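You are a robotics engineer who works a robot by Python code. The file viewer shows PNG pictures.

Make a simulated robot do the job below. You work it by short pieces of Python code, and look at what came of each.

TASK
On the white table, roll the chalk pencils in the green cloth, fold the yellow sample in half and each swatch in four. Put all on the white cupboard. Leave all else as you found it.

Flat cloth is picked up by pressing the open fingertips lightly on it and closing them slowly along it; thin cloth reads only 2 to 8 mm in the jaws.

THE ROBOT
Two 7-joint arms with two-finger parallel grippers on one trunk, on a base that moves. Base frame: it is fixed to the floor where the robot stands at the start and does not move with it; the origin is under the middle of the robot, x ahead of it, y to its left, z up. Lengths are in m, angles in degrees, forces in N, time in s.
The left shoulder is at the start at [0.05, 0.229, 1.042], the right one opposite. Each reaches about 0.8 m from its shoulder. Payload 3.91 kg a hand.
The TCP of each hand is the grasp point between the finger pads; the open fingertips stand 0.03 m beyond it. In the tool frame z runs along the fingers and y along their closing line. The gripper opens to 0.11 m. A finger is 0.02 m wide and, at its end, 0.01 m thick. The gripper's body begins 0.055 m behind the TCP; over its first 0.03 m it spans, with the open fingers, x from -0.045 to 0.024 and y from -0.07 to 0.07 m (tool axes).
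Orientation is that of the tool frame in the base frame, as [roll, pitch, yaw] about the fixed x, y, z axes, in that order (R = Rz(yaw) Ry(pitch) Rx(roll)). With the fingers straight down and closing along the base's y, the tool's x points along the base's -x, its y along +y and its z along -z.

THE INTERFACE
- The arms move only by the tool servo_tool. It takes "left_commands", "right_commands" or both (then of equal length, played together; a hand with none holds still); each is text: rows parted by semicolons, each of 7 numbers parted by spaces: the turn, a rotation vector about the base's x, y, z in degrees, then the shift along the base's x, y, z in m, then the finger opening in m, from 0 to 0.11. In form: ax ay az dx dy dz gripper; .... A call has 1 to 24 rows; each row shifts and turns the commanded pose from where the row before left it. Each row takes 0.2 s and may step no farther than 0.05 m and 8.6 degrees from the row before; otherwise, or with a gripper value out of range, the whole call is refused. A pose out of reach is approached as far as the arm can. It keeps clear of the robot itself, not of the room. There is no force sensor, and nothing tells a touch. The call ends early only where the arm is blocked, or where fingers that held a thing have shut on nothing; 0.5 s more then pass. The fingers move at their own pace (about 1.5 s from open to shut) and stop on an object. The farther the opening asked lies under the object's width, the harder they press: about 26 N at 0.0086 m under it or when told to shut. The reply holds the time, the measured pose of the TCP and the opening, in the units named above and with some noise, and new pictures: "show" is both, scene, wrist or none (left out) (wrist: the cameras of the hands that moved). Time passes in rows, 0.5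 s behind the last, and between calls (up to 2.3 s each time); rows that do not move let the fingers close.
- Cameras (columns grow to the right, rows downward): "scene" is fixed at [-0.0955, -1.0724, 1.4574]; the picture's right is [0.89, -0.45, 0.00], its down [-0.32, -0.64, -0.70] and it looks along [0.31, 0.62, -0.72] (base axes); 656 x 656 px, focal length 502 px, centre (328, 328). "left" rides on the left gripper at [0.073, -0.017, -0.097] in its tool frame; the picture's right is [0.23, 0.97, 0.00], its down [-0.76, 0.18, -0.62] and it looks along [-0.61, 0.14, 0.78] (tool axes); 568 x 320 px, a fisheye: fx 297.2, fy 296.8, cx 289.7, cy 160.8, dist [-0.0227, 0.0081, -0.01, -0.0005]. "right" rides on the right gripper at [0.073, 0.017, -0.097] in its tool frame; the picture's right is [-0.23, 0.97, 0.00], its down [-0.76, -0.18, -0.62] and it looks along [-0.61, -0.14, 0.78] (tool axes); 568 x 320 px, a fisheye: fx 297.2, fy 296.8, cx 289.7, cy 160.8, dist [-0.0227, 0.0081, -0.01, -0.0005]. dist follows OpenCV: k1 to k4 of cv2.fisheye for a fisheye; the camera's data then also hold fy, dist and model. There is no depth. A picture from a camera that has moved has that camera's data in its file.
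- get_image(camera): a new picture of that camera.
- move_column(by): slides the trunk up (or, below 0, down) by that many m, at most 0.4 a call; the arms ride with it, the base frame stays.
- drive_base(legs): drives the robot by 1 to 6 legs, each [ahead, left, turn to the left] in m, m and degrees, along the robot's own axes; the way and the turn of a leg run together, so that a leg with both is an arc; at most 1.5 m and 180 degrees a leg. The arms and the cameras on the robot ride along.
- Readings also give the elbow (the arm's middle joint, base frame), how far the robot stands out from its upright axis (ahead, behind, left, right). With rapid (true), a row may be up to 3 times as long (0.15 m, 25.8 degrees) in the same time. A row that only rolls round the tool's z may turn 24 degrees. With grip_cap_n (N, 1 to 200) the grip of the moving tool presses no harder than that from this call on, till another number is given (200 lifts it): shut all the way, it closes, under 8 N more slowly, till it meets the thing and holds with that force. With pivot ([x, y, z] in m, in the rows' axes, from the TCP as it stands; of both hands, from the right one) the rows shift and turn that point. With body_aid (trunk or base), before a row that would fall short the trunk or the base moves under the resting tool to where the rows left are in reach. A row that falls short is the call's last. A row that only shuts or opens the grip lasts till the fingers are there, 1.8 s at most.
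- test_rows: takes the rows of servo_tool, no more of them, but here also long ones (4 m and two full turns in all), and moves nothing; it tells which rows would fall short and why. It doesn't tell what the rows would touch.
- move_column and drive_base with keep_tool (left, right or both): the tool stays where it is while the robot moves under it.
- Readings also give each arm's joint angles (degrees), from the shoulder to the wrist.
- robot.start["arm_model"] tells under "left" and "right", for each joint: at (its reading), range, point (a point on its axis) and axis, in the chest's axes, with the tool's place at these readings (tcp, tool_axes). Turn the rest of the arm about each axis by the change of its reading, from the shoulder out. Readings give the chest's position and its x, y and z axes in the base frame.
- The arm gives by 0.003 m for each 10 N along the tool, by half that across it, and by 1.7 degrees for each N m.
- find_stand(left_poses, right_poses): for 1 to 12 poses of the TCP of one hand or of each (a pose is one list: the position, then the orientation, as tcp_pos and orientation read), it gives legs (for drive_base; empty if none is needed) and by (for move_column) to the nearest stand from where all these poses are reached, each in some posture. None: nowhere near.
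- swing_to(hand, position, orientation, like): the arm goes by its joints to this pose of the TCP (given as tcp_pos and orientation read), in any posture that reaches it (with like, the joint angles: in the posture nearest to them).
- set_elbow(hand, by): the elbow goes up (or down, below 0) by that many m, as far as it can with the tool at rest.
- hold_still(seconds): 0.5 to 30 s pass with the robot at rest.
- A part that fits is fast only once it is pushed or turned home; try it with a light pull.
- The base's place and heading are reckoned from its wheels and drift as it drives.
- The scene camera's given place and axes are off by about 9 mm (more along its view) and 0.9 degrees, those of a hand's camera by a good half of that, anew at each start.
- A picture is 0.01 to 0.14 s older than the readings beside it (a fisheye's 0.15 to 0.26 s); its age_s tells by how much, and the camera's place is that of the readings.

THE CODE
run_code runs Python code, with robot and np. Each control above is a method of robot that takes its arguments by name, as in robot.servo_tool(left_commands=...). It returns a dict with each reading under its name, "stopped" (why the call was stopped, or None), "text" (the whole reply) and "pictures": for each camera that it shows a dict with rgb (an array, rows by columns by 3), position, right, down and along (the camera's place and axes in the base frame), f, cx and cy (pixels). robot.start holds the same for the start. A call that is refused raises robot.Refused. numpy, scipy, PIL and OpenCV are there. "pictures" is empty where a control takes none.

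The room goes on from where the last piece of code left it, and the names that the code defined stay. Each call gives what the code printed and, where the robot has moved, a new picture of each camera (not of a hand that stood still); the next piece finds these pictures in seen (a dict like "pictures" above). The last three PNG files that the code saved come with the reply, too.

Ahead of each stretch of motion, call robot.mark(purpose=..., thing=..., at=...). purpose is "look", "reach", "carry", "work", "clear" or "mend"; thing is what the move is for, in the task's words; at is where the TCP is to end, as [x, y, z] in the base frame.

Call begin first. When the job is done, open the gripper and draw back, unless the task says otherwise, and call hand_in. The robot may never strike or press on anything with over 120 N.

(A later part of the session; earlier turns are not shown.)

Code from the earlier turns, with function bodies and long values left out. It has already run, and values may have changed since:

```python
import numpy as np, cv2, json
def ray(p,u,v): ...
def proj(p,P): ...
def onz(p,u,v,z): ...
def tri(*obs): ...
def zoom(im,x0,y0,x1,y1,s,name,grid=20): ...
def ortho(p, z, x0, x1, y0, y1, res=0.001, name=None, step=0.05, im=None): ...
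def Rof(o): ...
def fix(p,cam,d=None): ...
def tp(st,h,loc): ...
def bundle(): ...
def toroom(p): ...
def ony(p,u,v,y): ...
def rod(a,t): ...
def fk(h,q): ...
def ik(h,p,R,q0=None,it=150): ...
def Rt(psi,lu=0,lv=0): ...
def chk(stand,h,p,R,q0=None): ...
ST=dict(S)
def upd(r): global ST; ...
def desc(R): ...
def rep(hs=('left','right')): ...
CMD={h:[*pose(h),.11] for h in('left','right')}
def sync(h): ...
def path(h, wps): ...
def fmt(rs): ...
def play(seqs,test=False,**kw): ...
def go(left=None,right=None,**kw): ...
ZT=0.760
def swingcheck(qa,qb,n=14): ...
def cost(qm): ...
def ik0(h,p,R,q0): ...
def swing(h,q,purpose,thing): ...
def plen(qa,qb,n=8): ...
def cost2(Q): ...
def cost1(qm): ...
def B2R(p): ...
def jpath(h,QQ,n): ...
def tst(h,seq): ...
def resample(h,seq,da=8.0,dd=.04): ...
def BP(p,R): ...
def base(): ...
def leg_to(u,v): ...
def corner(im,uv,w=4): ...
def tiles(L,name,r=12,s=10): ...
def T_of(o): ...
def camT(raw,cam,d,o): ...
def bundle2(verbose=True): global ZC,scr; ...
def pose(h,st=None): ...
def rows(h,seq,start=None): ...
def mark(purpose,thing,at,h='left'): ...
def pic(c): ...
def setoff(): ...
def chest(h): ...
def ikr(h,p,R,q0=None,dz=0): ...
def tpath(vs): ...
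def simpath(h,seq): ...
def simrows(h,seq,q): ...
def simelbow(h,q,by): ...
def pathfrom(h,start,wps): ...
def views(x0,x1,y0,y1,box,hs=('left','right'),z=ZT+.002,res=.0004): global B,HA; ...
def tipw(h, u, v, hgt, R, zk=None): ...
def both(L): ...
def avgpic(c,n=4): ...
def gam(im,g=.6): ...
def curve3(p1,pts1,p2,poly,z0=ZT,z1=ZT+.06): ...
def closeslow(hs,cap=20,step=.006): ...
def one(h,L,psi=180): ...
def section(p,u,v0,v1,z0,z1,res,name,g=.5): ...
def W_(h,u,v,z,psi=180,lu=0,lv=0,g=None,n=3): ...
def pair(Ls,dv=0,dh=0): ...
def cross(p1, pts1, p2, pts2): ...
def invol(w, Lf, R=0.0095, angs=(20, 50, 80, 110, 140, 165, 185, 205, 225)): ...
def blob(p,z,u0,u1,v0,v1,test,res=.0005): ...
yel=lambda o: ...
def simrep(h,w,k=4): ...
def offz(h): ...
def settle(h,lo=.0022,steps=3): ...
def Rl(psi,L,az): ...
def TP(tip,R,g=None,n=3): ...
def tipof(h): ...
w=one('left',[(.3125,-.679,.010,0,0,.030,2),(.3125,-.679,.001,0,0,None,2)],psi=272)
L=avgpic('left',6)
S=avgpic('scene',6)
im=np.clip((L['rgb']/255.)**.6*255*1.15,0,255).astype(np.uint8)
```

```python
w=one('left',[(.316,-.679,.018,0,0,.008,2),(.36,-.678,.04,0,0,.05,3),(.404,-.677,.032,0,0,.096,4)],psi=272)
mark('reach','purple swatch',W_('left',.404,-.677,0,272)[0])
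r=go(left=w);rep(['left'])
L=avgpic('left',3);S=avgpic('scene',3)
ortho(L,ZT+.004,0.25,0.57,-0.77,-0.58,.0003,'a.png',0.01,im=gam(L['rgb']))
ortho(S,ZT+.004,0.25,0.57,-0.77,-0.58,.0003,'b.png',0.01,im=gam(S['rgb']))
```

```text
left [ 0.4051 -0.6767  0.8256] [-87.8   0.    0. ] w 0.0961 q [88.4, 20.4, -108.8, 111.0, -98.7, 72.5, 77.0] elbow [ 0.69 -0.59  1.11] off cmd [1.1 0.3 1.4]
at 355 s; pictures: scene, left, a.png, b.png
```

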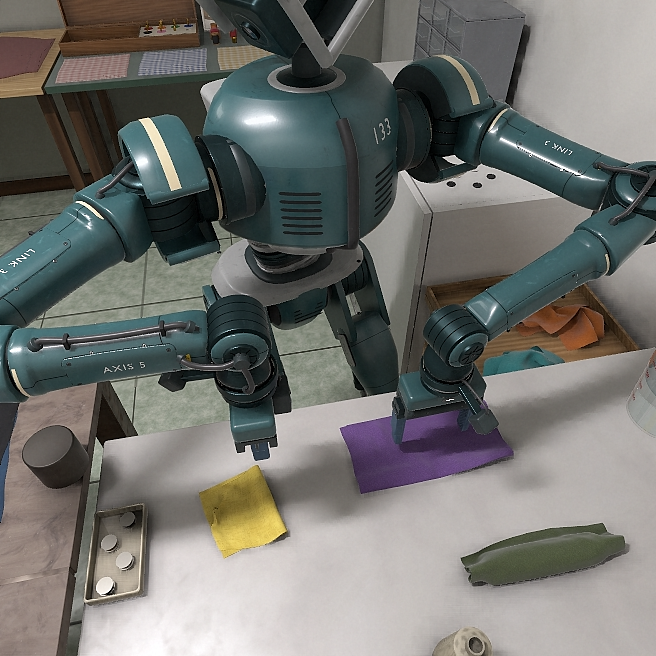

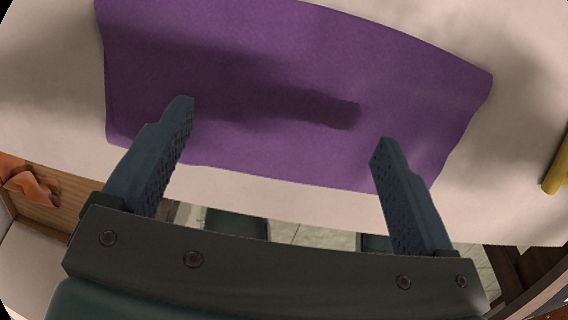

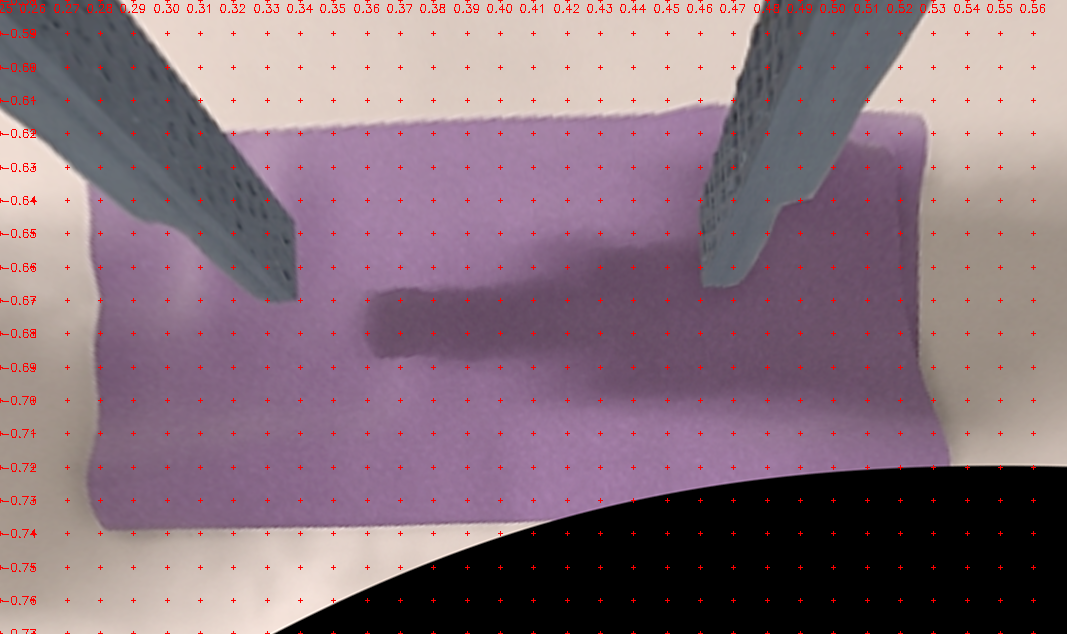

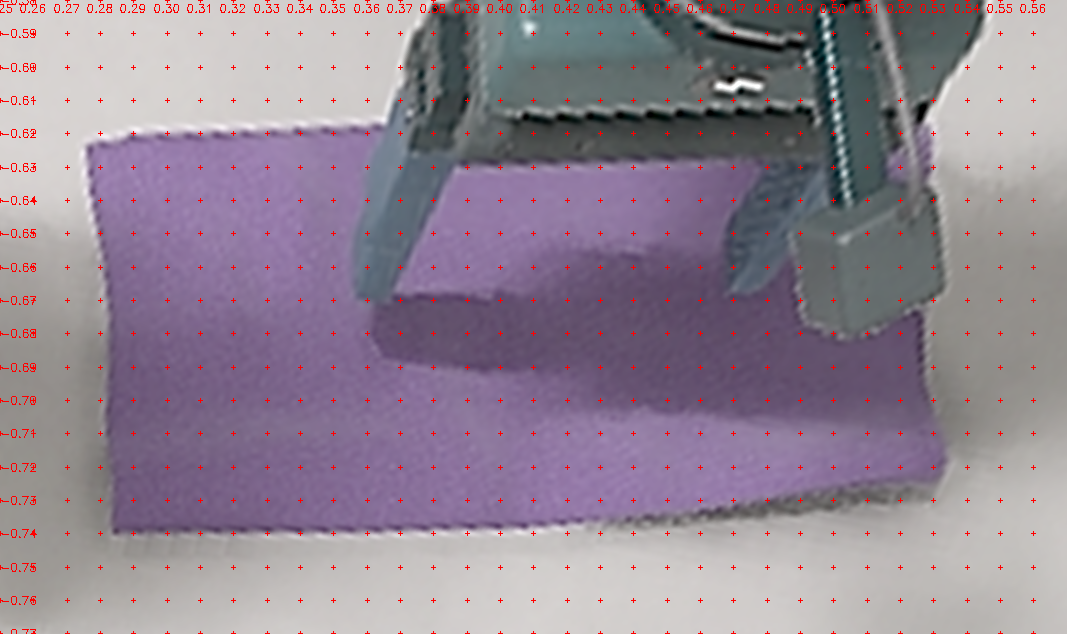

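```python
w=one('left',[(.402,-.677,.008,0,0,None,2),(.402,-.677,-.001,0,0,None,2)],psi=272)
mark('work','purple swatch',w[-1][0])
r=go(left=w);rep(['left'])
print(settle('left',.0027,2));rep(['left'])
# first part of the closing, then a look
p,R,g=CMD['left']
r=play({'left':[(p,R,x) for x in np.arange(.090,.045,-.006)]},grip_cap_n=12);rep(['left'])
L=pic('left');S=pic('scene')
zoom(gam(L['rgb']),0,0,568,320,2,'a.png');zoom(gam(S['rgb']),320,340,540,520,5,'b.png')
```

```text
left [ 0.4036 -0.6767  0.7948] [-87.7  -0.3   0.1] w 0.0961 q [86.0, 18.7, -111.9, 108.4, -101.7, 69.6, 77.5] elbow [ 0.68 -0.6   1.09] off cmd [1.6 0.3 3.6]
True
left [ 0.4036 -0.6767  0.7948] [-87.7  -0.3   0.1] w 0.0961 q [86.0, 18.7, -111.9, 108.4, -101.7, 69.6, 77.5] elbow [ 0.68 -0.6   1.09] off cmd [1.6 0.3 3.6]
left [ 0.403  -0.6772  0.7948] [-87.8  -0.4   0.2] w 0.0483 q [85.9, 18.6, -111.9, 108.3, -101.8, 69.8, 77.5] elbow [ 0.68 -0.6   1.09] off cmd [ 1.  -0.2  3.6]
at 361 s; pictures: scene, left, a.png, b.png
```

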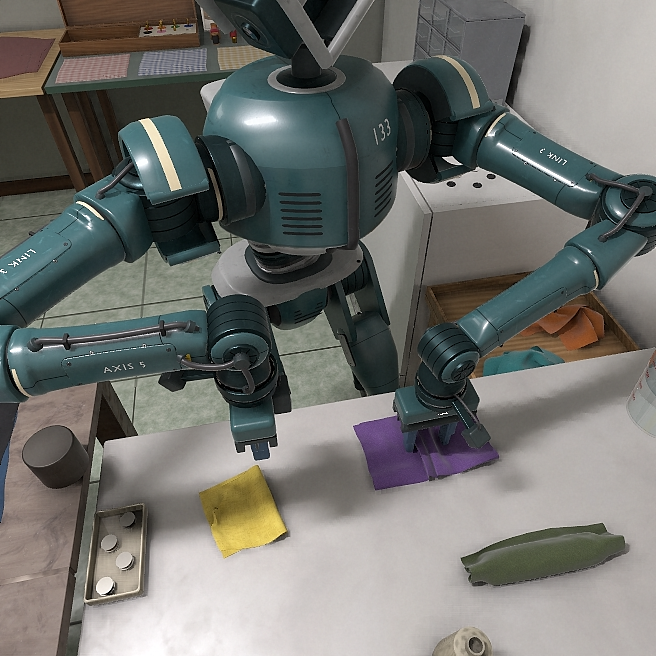

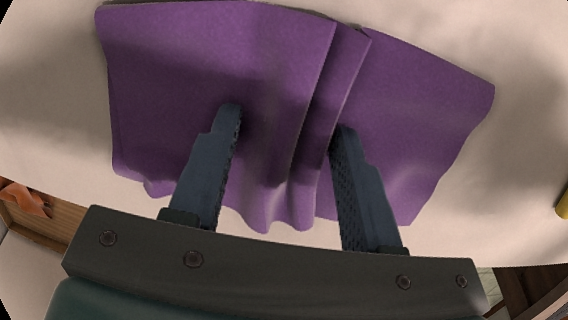

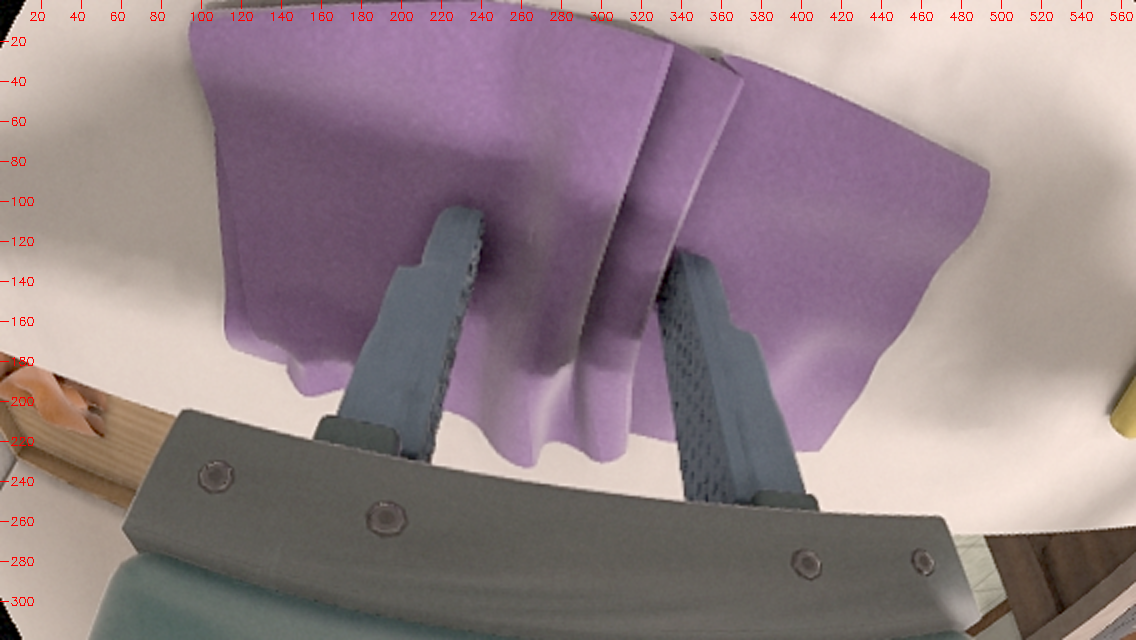

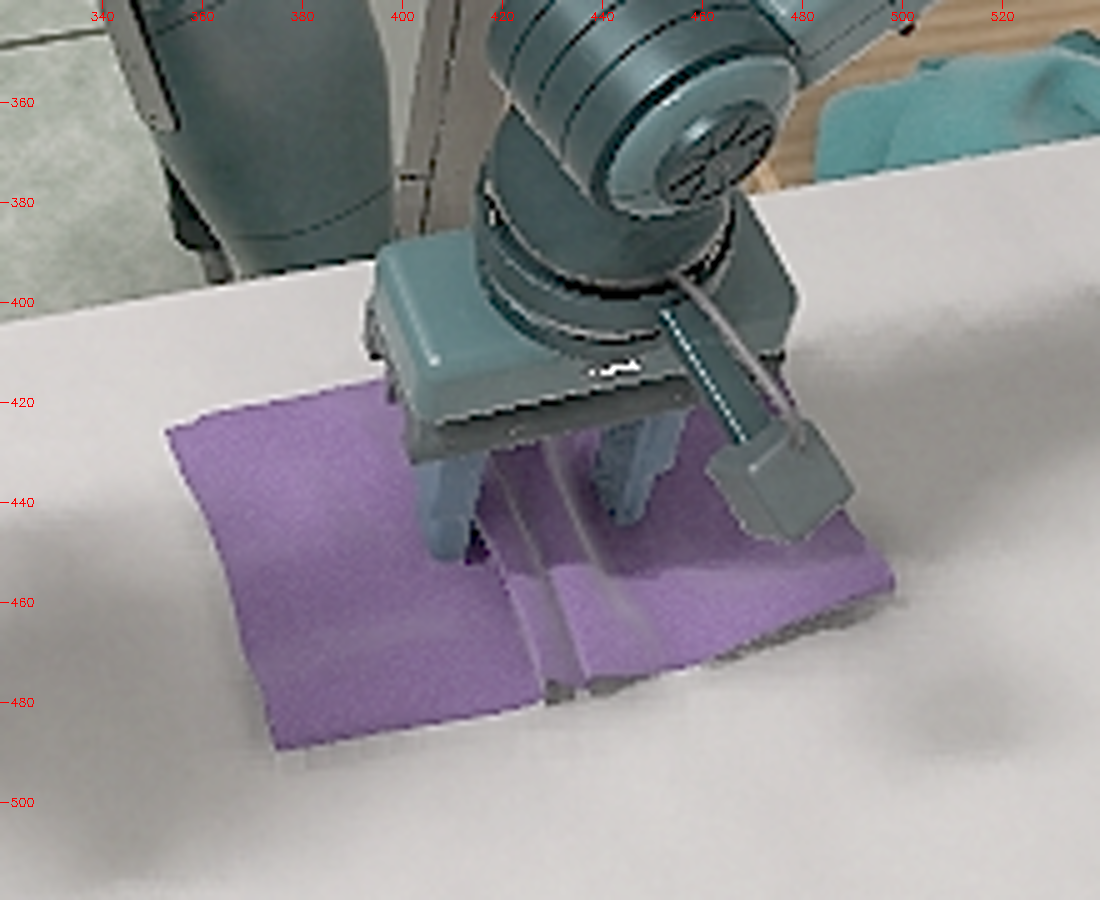

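```python
mark('mend','purple swatch',CMD['left'][0])
p,R,g=CMD['left']
r=play({'left':[(p,R,x) for x in (.058,.068,.078,.088,.098)]})
w=one('left',[(.402,-.677,.016,0,0,.098,1),(.402,-.677,.018,0,0,.053,4)],psi=272)
r=go(left=w);rep(['left'])
L=avgpic('left',2);S=avgpic('scene',2)
ortho(L,ZT+.004,0.25,0.57,-0.77,-0.58,.0003,'a.png',0.01,im=gam(L['rgb']))
ortho(S,ZT+.004,0.25,0.57,-0.77,-0.58,.0003,'b.png',0.01,im=gam(S['rgb']))
```

```text
left [ 0.4028 -0.6773  0.812 ] [-87.8  -0.3   0.1] w 0.0532 q [87.5, 19.2, -110.3, 109.7, -99.9, 71.3, 77.4] elbow [ 0.68 -0.6   1.1 ] off cmd [ 0.8 -0.3  1.8]
at 365 s; pictures: scene, left, a.png, b.png
```

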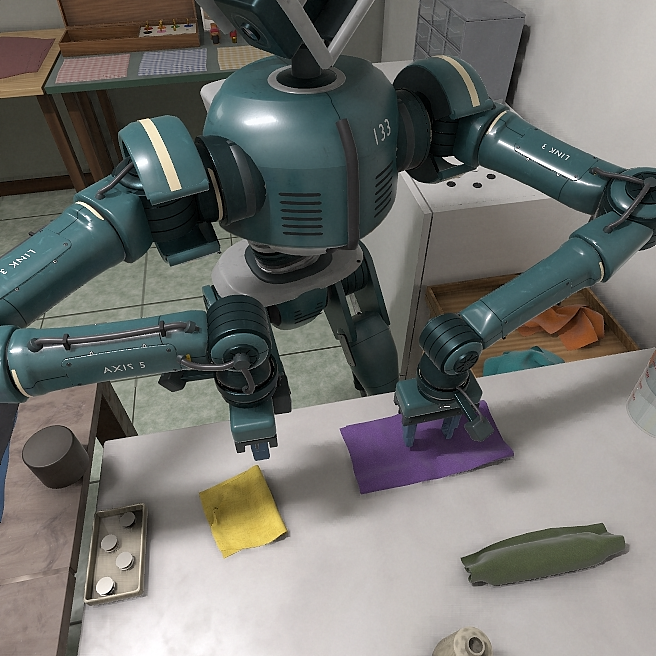

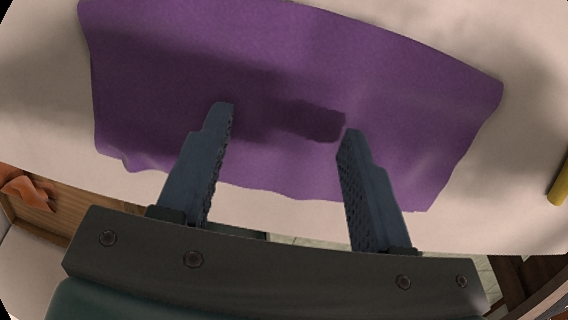

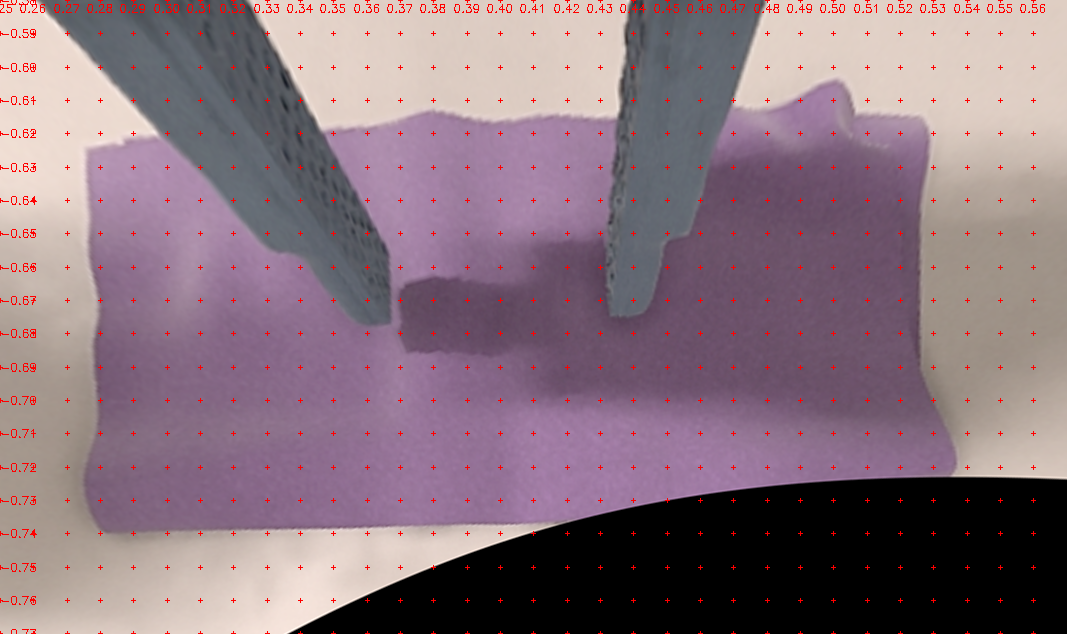

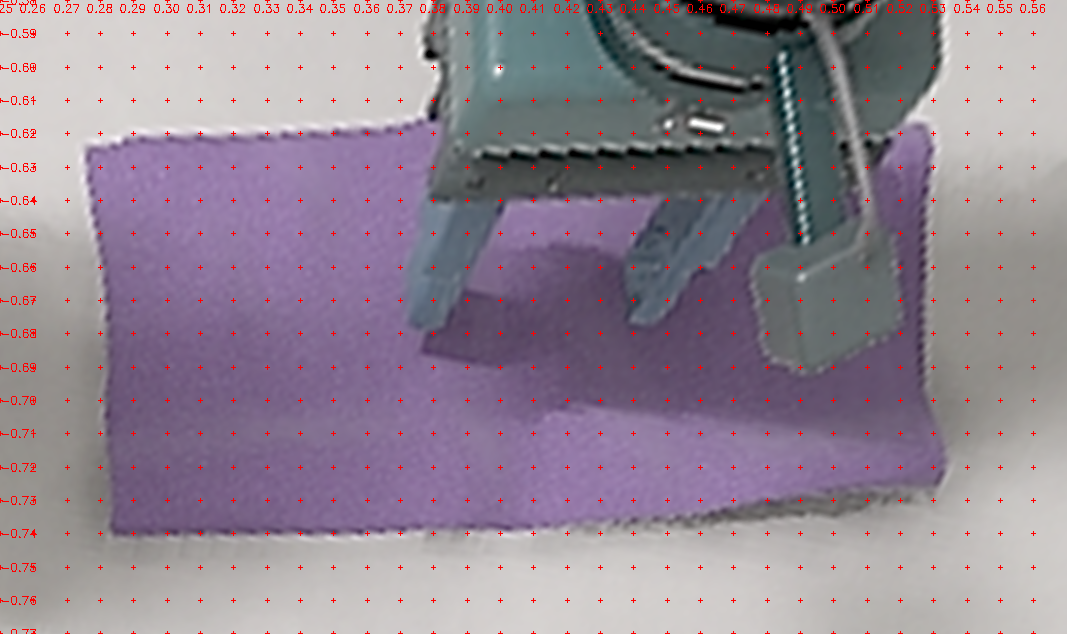

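```python
w=one('left',[(.402,-.677,.005,0,0,None,1),(.402,-.677,-.001,0,0,None,2)],psi=272)
mark('work','purple swatch',w[-1][0])
r=go(left=w);rep(['left'])
p,R,g=CMD['left']
r=play({'left':[(p,R,x) for x in np.arange(.049,.024,-.004)]},grip_cap_n=12);rep(['left'])
L=pic('left');S=pic('scene')
zoom(gam(L['rgb']),0,0,568,320,2,'a.png');zoom(gam(S['rgb']),320,340,540,520,5,'b.png')
```

```text
left [ 0.4028 -0.6777  0.7948] [-87.8  -0.4   0.1] w 0.0532 q [85.6, 18.7, -111.5, 108.2, -102.0, 70.1, 77.3] elbow [ 0.68 -0.6   1.09] off cmd [ 0.8 -0.7  3.6]
left [ 0.4032 -0.6775  0.7948] [-88.   -0.3   0.3] w 0.0247 q [85.6, 18.9, -111.5, 108.4, -102.2, 70.0, 77.2] elbow [ 0.68 -0.6   1.09] off cmd [ 1.2 -0.5  3.6]
at 374 s; pictures: scene, left, a.png, b.png
```

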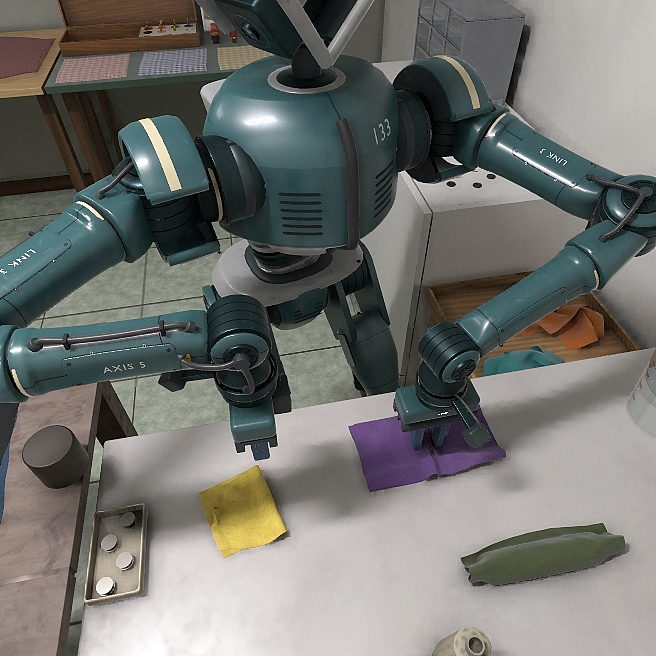

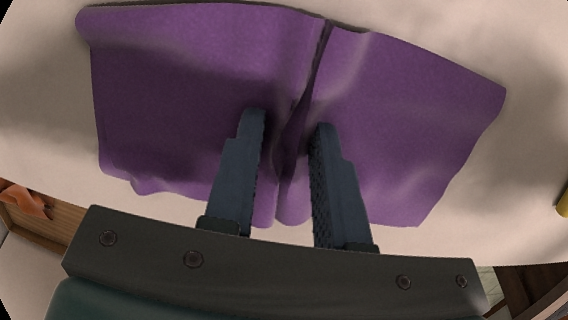

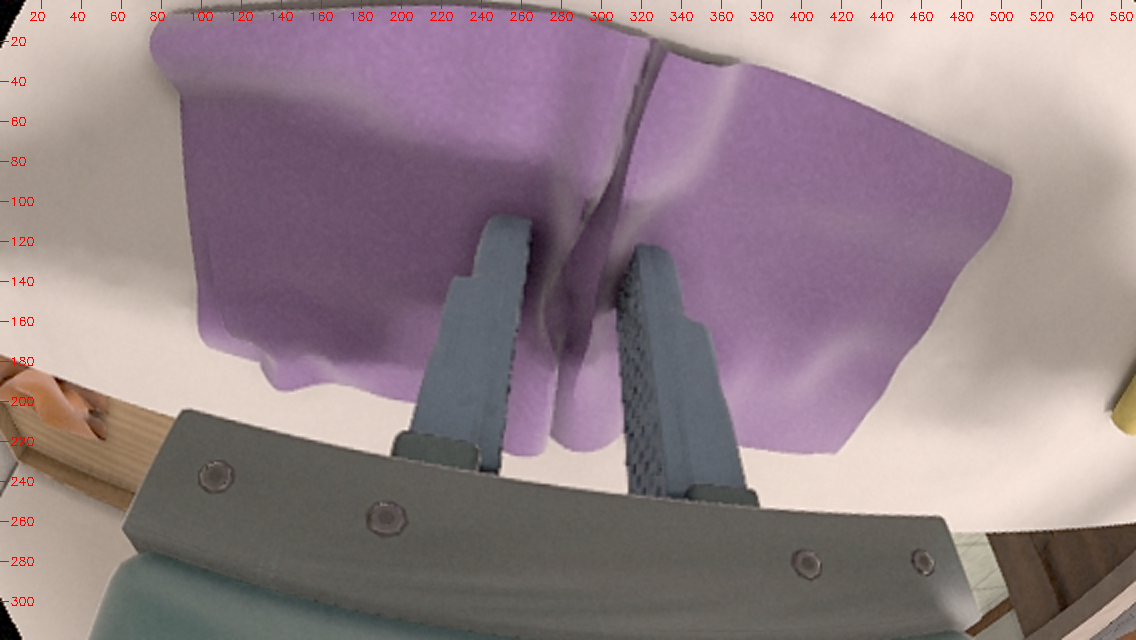

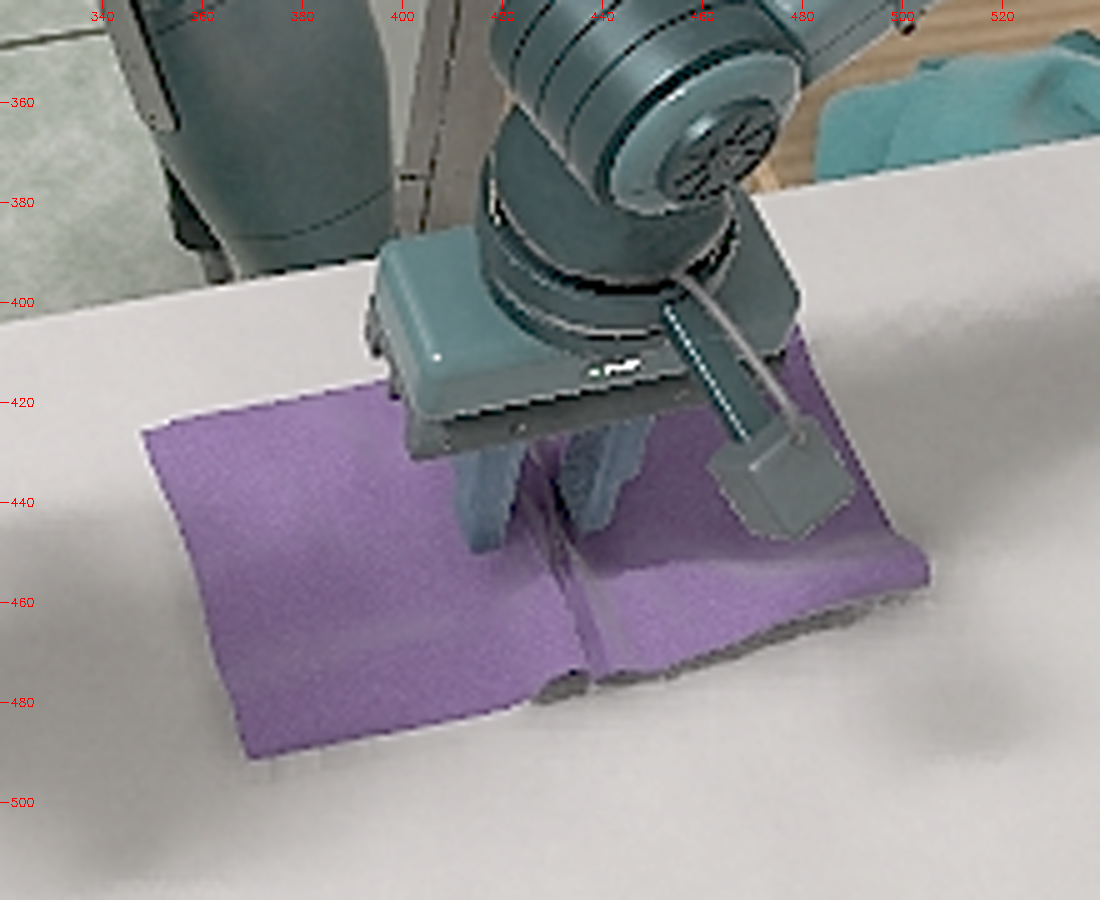

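```python
r=closeslow(['left'],cap=15,step=.004);rep(['left'])
L=pic('left');zoom(gam(L['rgb']),180,0,420,240,4,'a.png')
if ST['left_gripper_width']>0.005:
    mark('work','purple swatch',W_('left',.402,-.677,.06,272)[0])
    r=go(left=one('left',[(.402,-.677,.012,0,0,None,2),(.402,-.677,.06,0,0,None,4)],psi=272));rep(['left'])
    L=pic('left');S=pic('scene');Rr_=pic('right')
    zoom(gam(L['rgb']),0,0,568,320,2,'b.png');zoom(gam(S['rgb']),320,340,540,520,5,'c.png')
```

```text
left [ 0.4026 -0.6775  0.795 ] [-87.8  -0.2  -0. ] w 0.0034 q [85.5, 18.8, -111.4, 108.3, -101.8, 70.1, 77.1] elbow [ 0.68 -0.6   1.09] off cmd [ 0.6 -0.5  3.8]
at 376 s; pictures: scene, left, a.png
```

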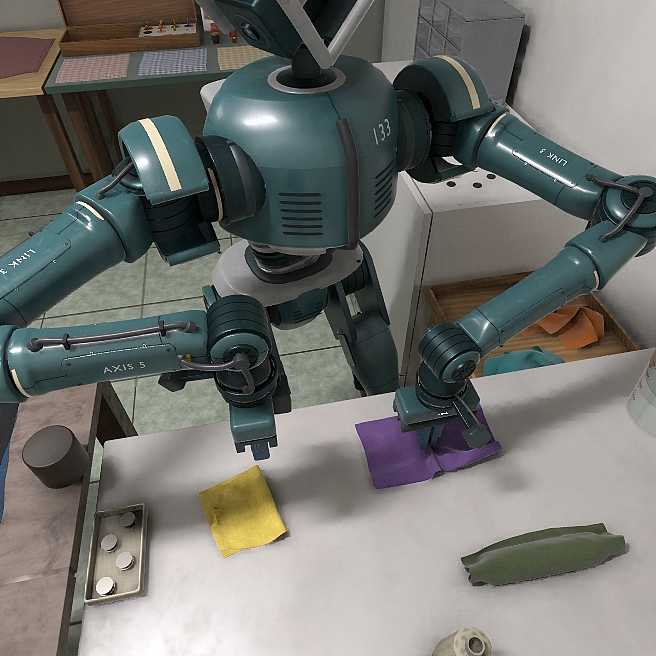

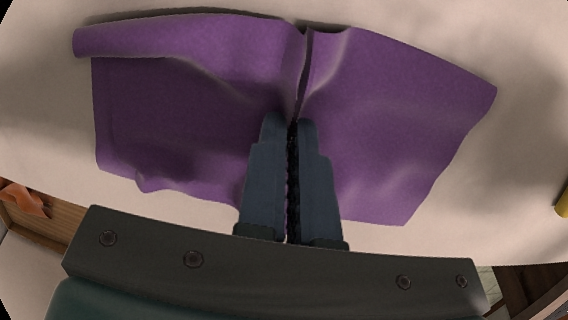

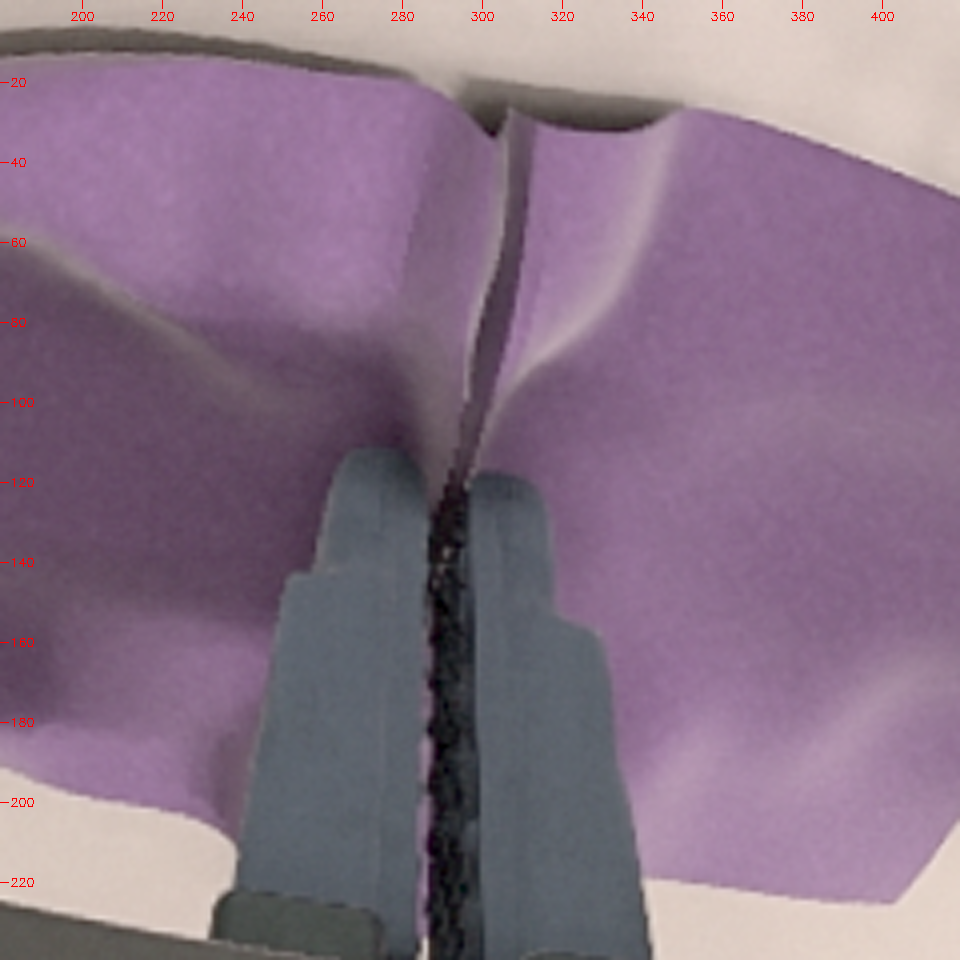

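```python
mark('work','purple swatch',W_('left',.402,-.677,.06,272)[0])
r=go(left=one('left',[(.402,-.677,.012,0,0,None,2),(.402,-.677,.06,0,0,None,4)],psi=272));rep(['left'])
L=pic('left');S=pic('scene');Rr_=pic('right')
zoom(gam(L['rgb']),0,0,568,320,2,'b.png');zoom(gam(S['rgb']),320,340,540,520,5,'c.png')
```

```text
left [ 0.4032 -0.6771  0.8541] [-87.8  -0.3  -0.1] w 0.0034 q [92.1, 20.4, -107.3, 112.2, -94.5, 74.2, 77.0] elbow [ 0.69 -0.59  1.13] off cmd [ 1.2 -0.1  1.9]
at 378 s; pictures: scene, left, b.png, c.png
```

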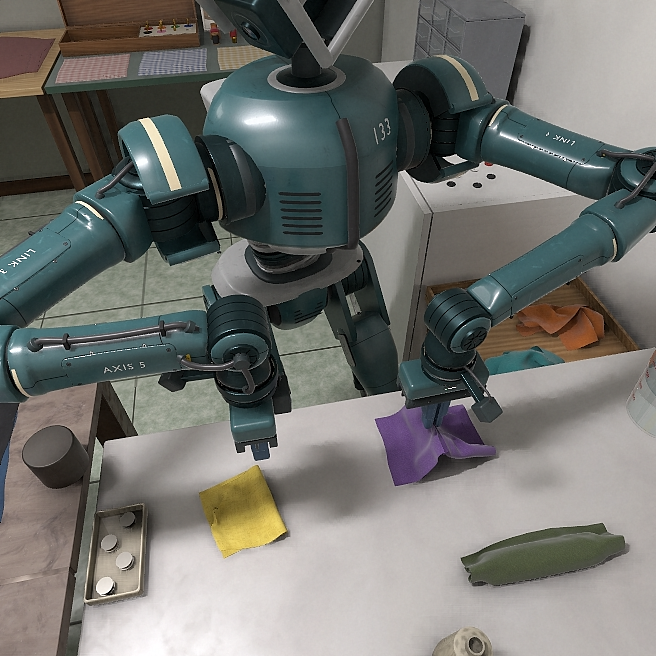

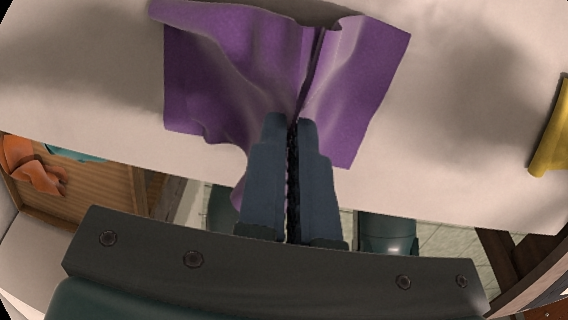

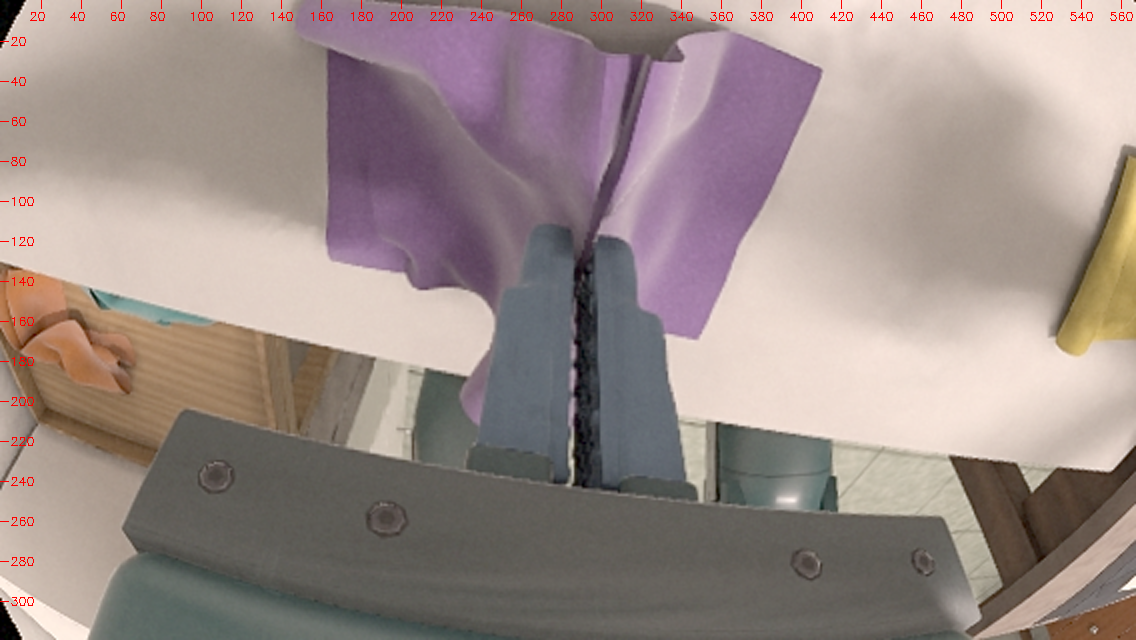

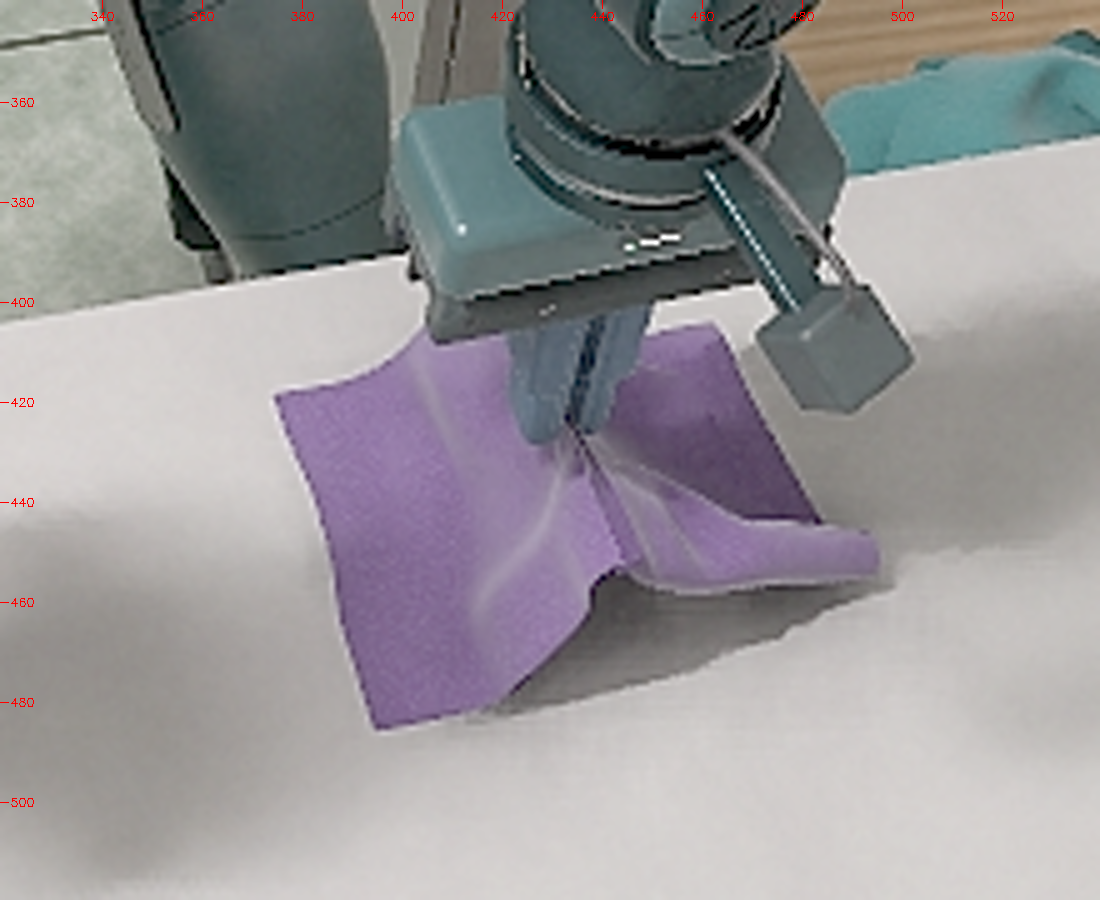

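```python
print([ (j['range']) for j in robot.start['arm_model']['left']['joints']] if 'joints' in robot.start['arm_model']['left'] else robot.start['arm_model']['left'].keys())
w=[W_('left',.404,-.677,.105,272,n=3),W_('left',.43,-.68,.14,262,n=3)]
mark('work','purple swatch',w[-1][0])
r=go(left=w);rep(['left'])
L=pic('left');S=pic('scene');Rr_=pic('right')
zoom(gam(L['rgb']),0,0,568,320,2,'b.png');zoom(gam(S['rgb']),340,300,560,500,5,'c.png')
```

```text
dict_keys(['at', 'range', 'point', 'axis', 'slides', 'tcp', 'tool_axes'])
left [ 0.4311 -0.68    0.9344] [-97.9  -0.1   0. ] w 0.0034 q [99.6, 27.0, -100.0, 115.2, -84.6, 81.5, 61.7] elbow [ 0.71 -0.57  1.17] off cmd [ 1.1 -0.   2.2]
at 380 s; pictures: scene, left, b.png, c.png
```

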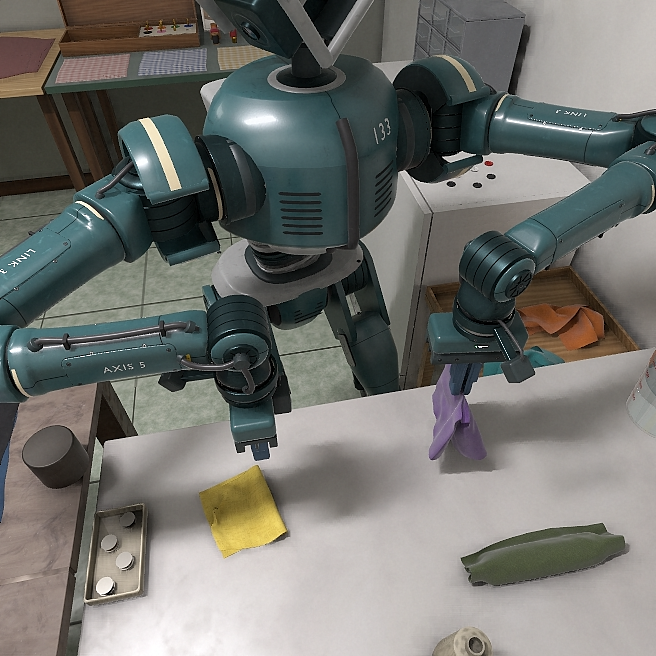

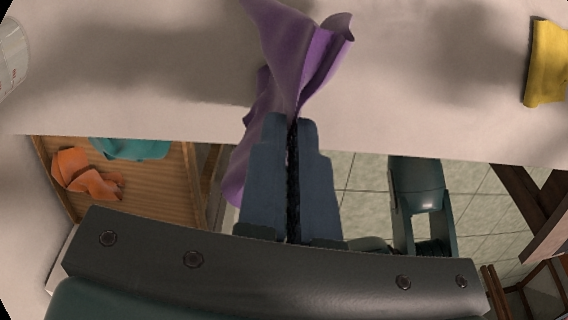

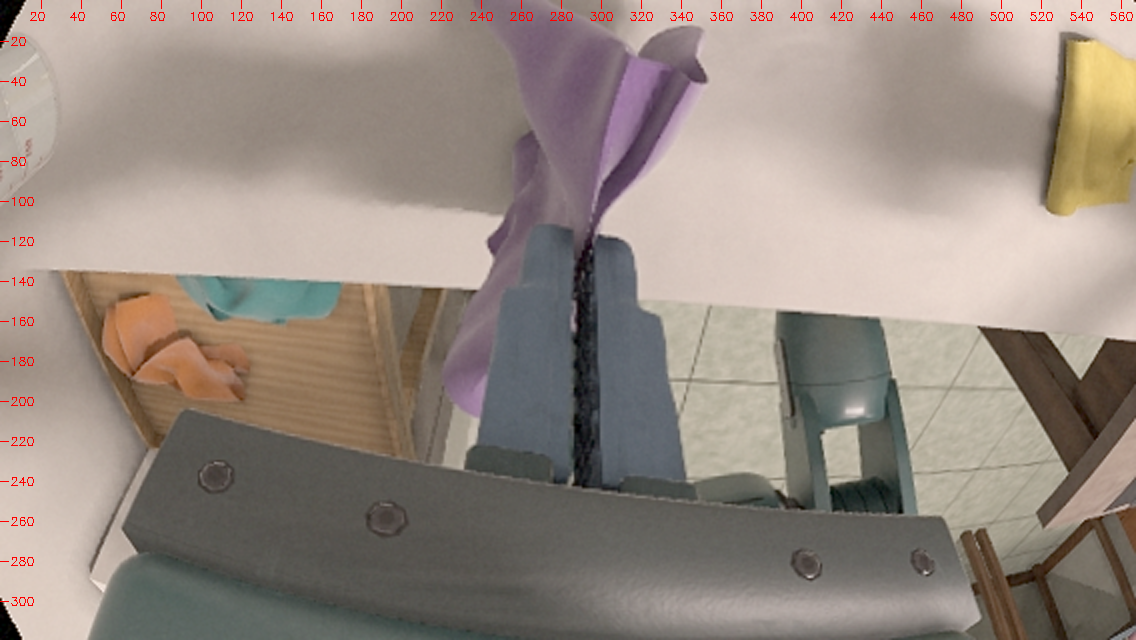

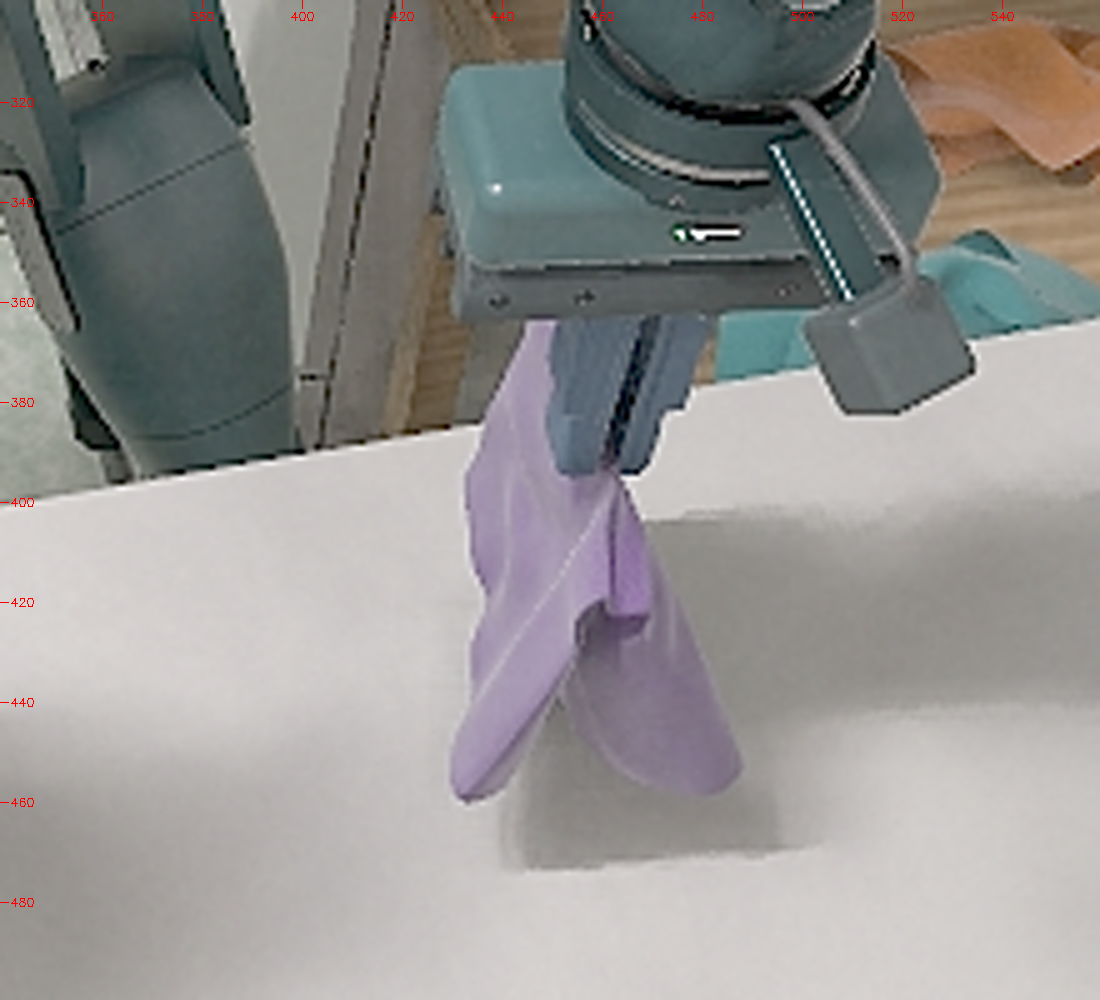

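```python
w=[W_('left',.55,-.60,.145,228,n=5),W_('left',.648,-.522,.115,192,n=5),W_('left',.665,-.515,.06,182,0,-8,n=3),W_('left',.665,-.58,.036,182,0,-18,n=4),W_('left',.665,-.69,.028,182,0,-22,n=5),W_('left',.665,-.755,.022,182,0,-22,n=4)]
simrep('left',w+[W_('left',.665,-.775,.010,182,0,-24,n=2),W_('left',.665,-.795,.05,182,0,-20,n=2)],3)
r=go(left=w,test=True)
```

```text
left [  99.   29. -100.  117.  -85.   81.   55.] 0.0 [ 0.71 -0.55  1.17]
left [ 101.   50. -102.  130.  -86.   83.   27.] 0.0 [ 0.78 -0.46  1.16]
left [ 102.   71. -104.  138.  -89.   86.   -7.] 0.0 [ 0.81 -0.35  1.14]
left [ 100.   87. -107.  140.  -95.   85.  -43.] 0.0 [ 0.81 -0.27  1.12]
left [  94.   82. -113.  132.  -98.   82.  -55.] 0.0 [ 0.81 -0.29  1.12]
left [  91.   67. -113.  117.  -91.   83.  -56.] 0.0 [ 0.81 -0.37  1.12]
left [  90.   53. -112.  100.  -85.   85.  -60.] 0.0 [ 0.79 -0.45  1.11]
left [  87.   40. -110.   80.  -80.   89.  -67.] 0.0 [ 0.75 -0.51  1.11]
left [  85.   31. -109.   63.  -78.   91.  -74.] 0.0 [ 0.72 -0.55  1.09]
left [  82.   20. -109.   43.  -77.   94.  -83.] 0.0 [ 0.67 -0.58  1.07]
left [  86.   21. -107.   46.  -77.   94.  -82.] 0.0 [ 0.68 -0.58  1.1 ]
every row is in reach
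at 380 s; pictures: scene
```

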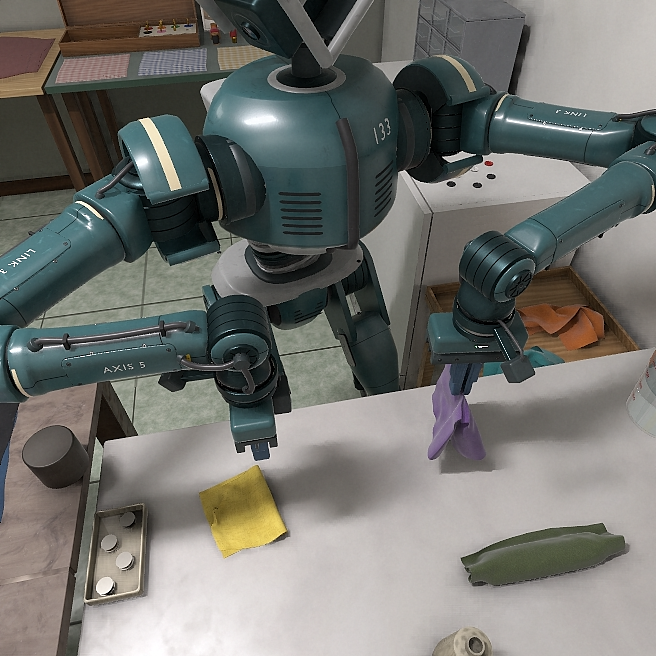

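```python
mark('work','purple swatch',w[-1][0])
r=go(left=w[:4]);
LA=pic('left');SA=pic('scene')
zoom(gam(SA['rgb']),480,240,656,440,5,'a.png')
rep(['left'])
```

```text
left [ 0.6663 -0.5893  0.8282] [-177.7   -0.2  -18. ] w 0.0034 q [90.5, 61.8, -112.5, 110.7, -88.4, 84.7, -56.9] elbow [ 0.81 -0.41  1.12] off cmd [1.3 0.  1.4]
at 384 s; pictures: scene, left, a.png
```

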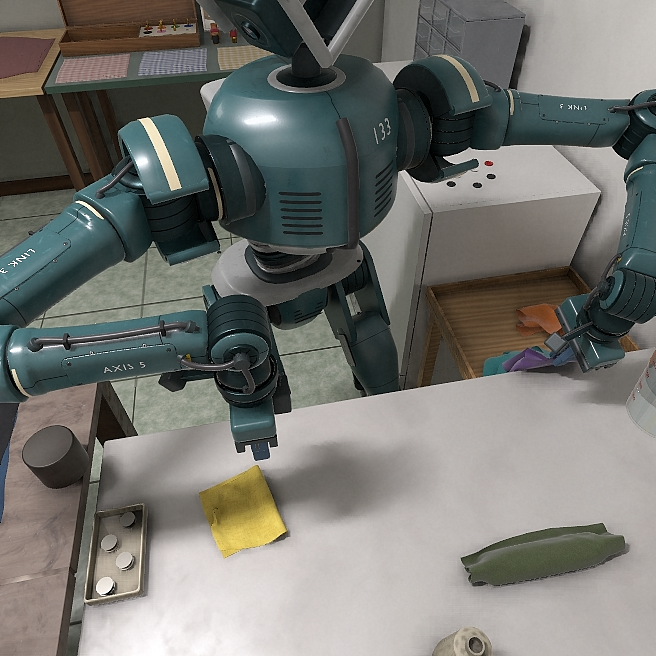

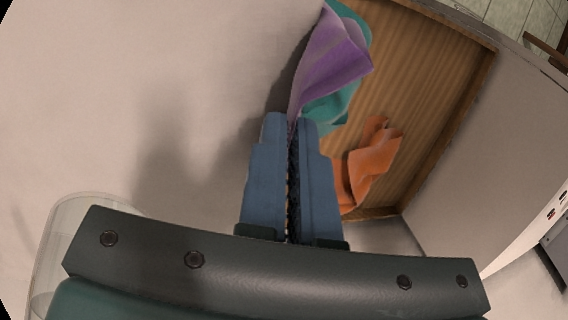

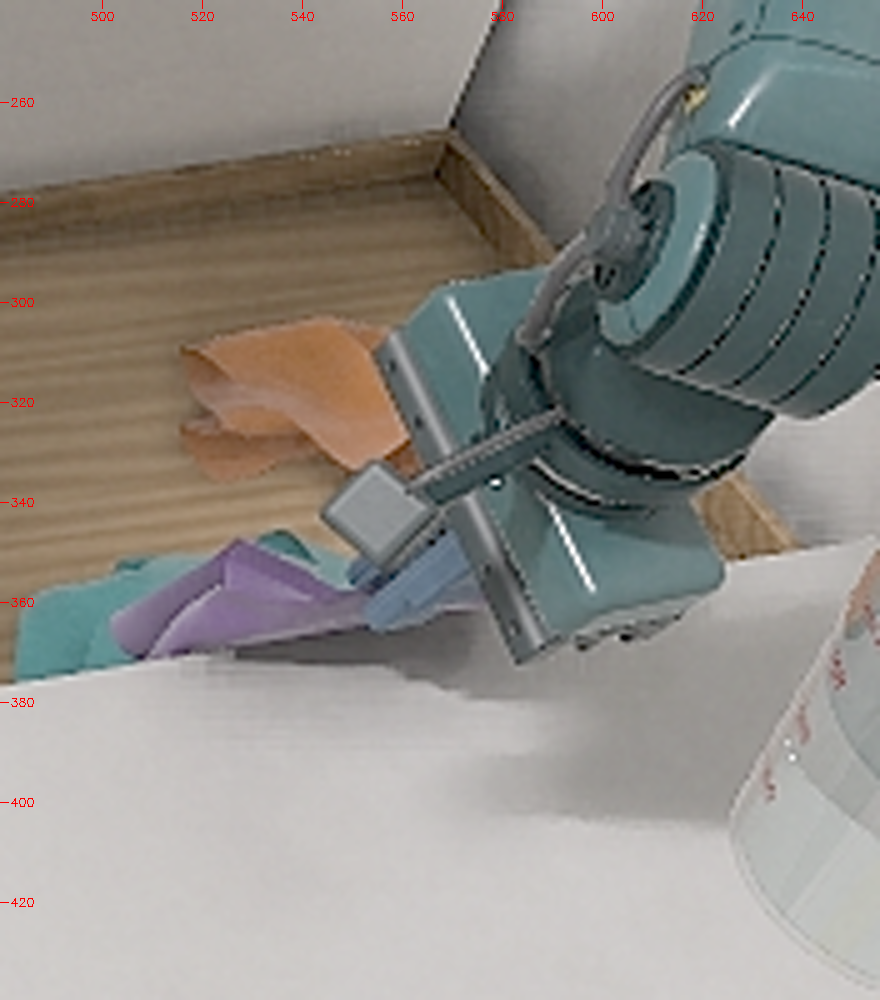

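```python
r=go(left=w[4:]);
LA=avgpic('left',2);SA=avgpic('scene',2)
zoom(gam(SA['rgb']),480,320,656,500,6,'a.png');zoom(gam(LA['rgb']),0,0,568,320,2,'b.png')
ortho(SA,ZT+.008,0.55,0.78,-0.83,-0.56,.0003,'c.png',0.02,im=gam(SA['rgb']))
rep(['left'])
```

```text
left [ 0.6661 -0.7662  0.8139] [-177.9    0.2  -21.6] w 0.0034 q [85.2, 28.1, -108.6, 58.5, -77.9, 91.1, -76.3] elbow [ 0.72 -0.57  1.09] off cmd [1.1 0.  1.8]
at 387 s; pictures: scene, left, a.png, b.png, c.png
```

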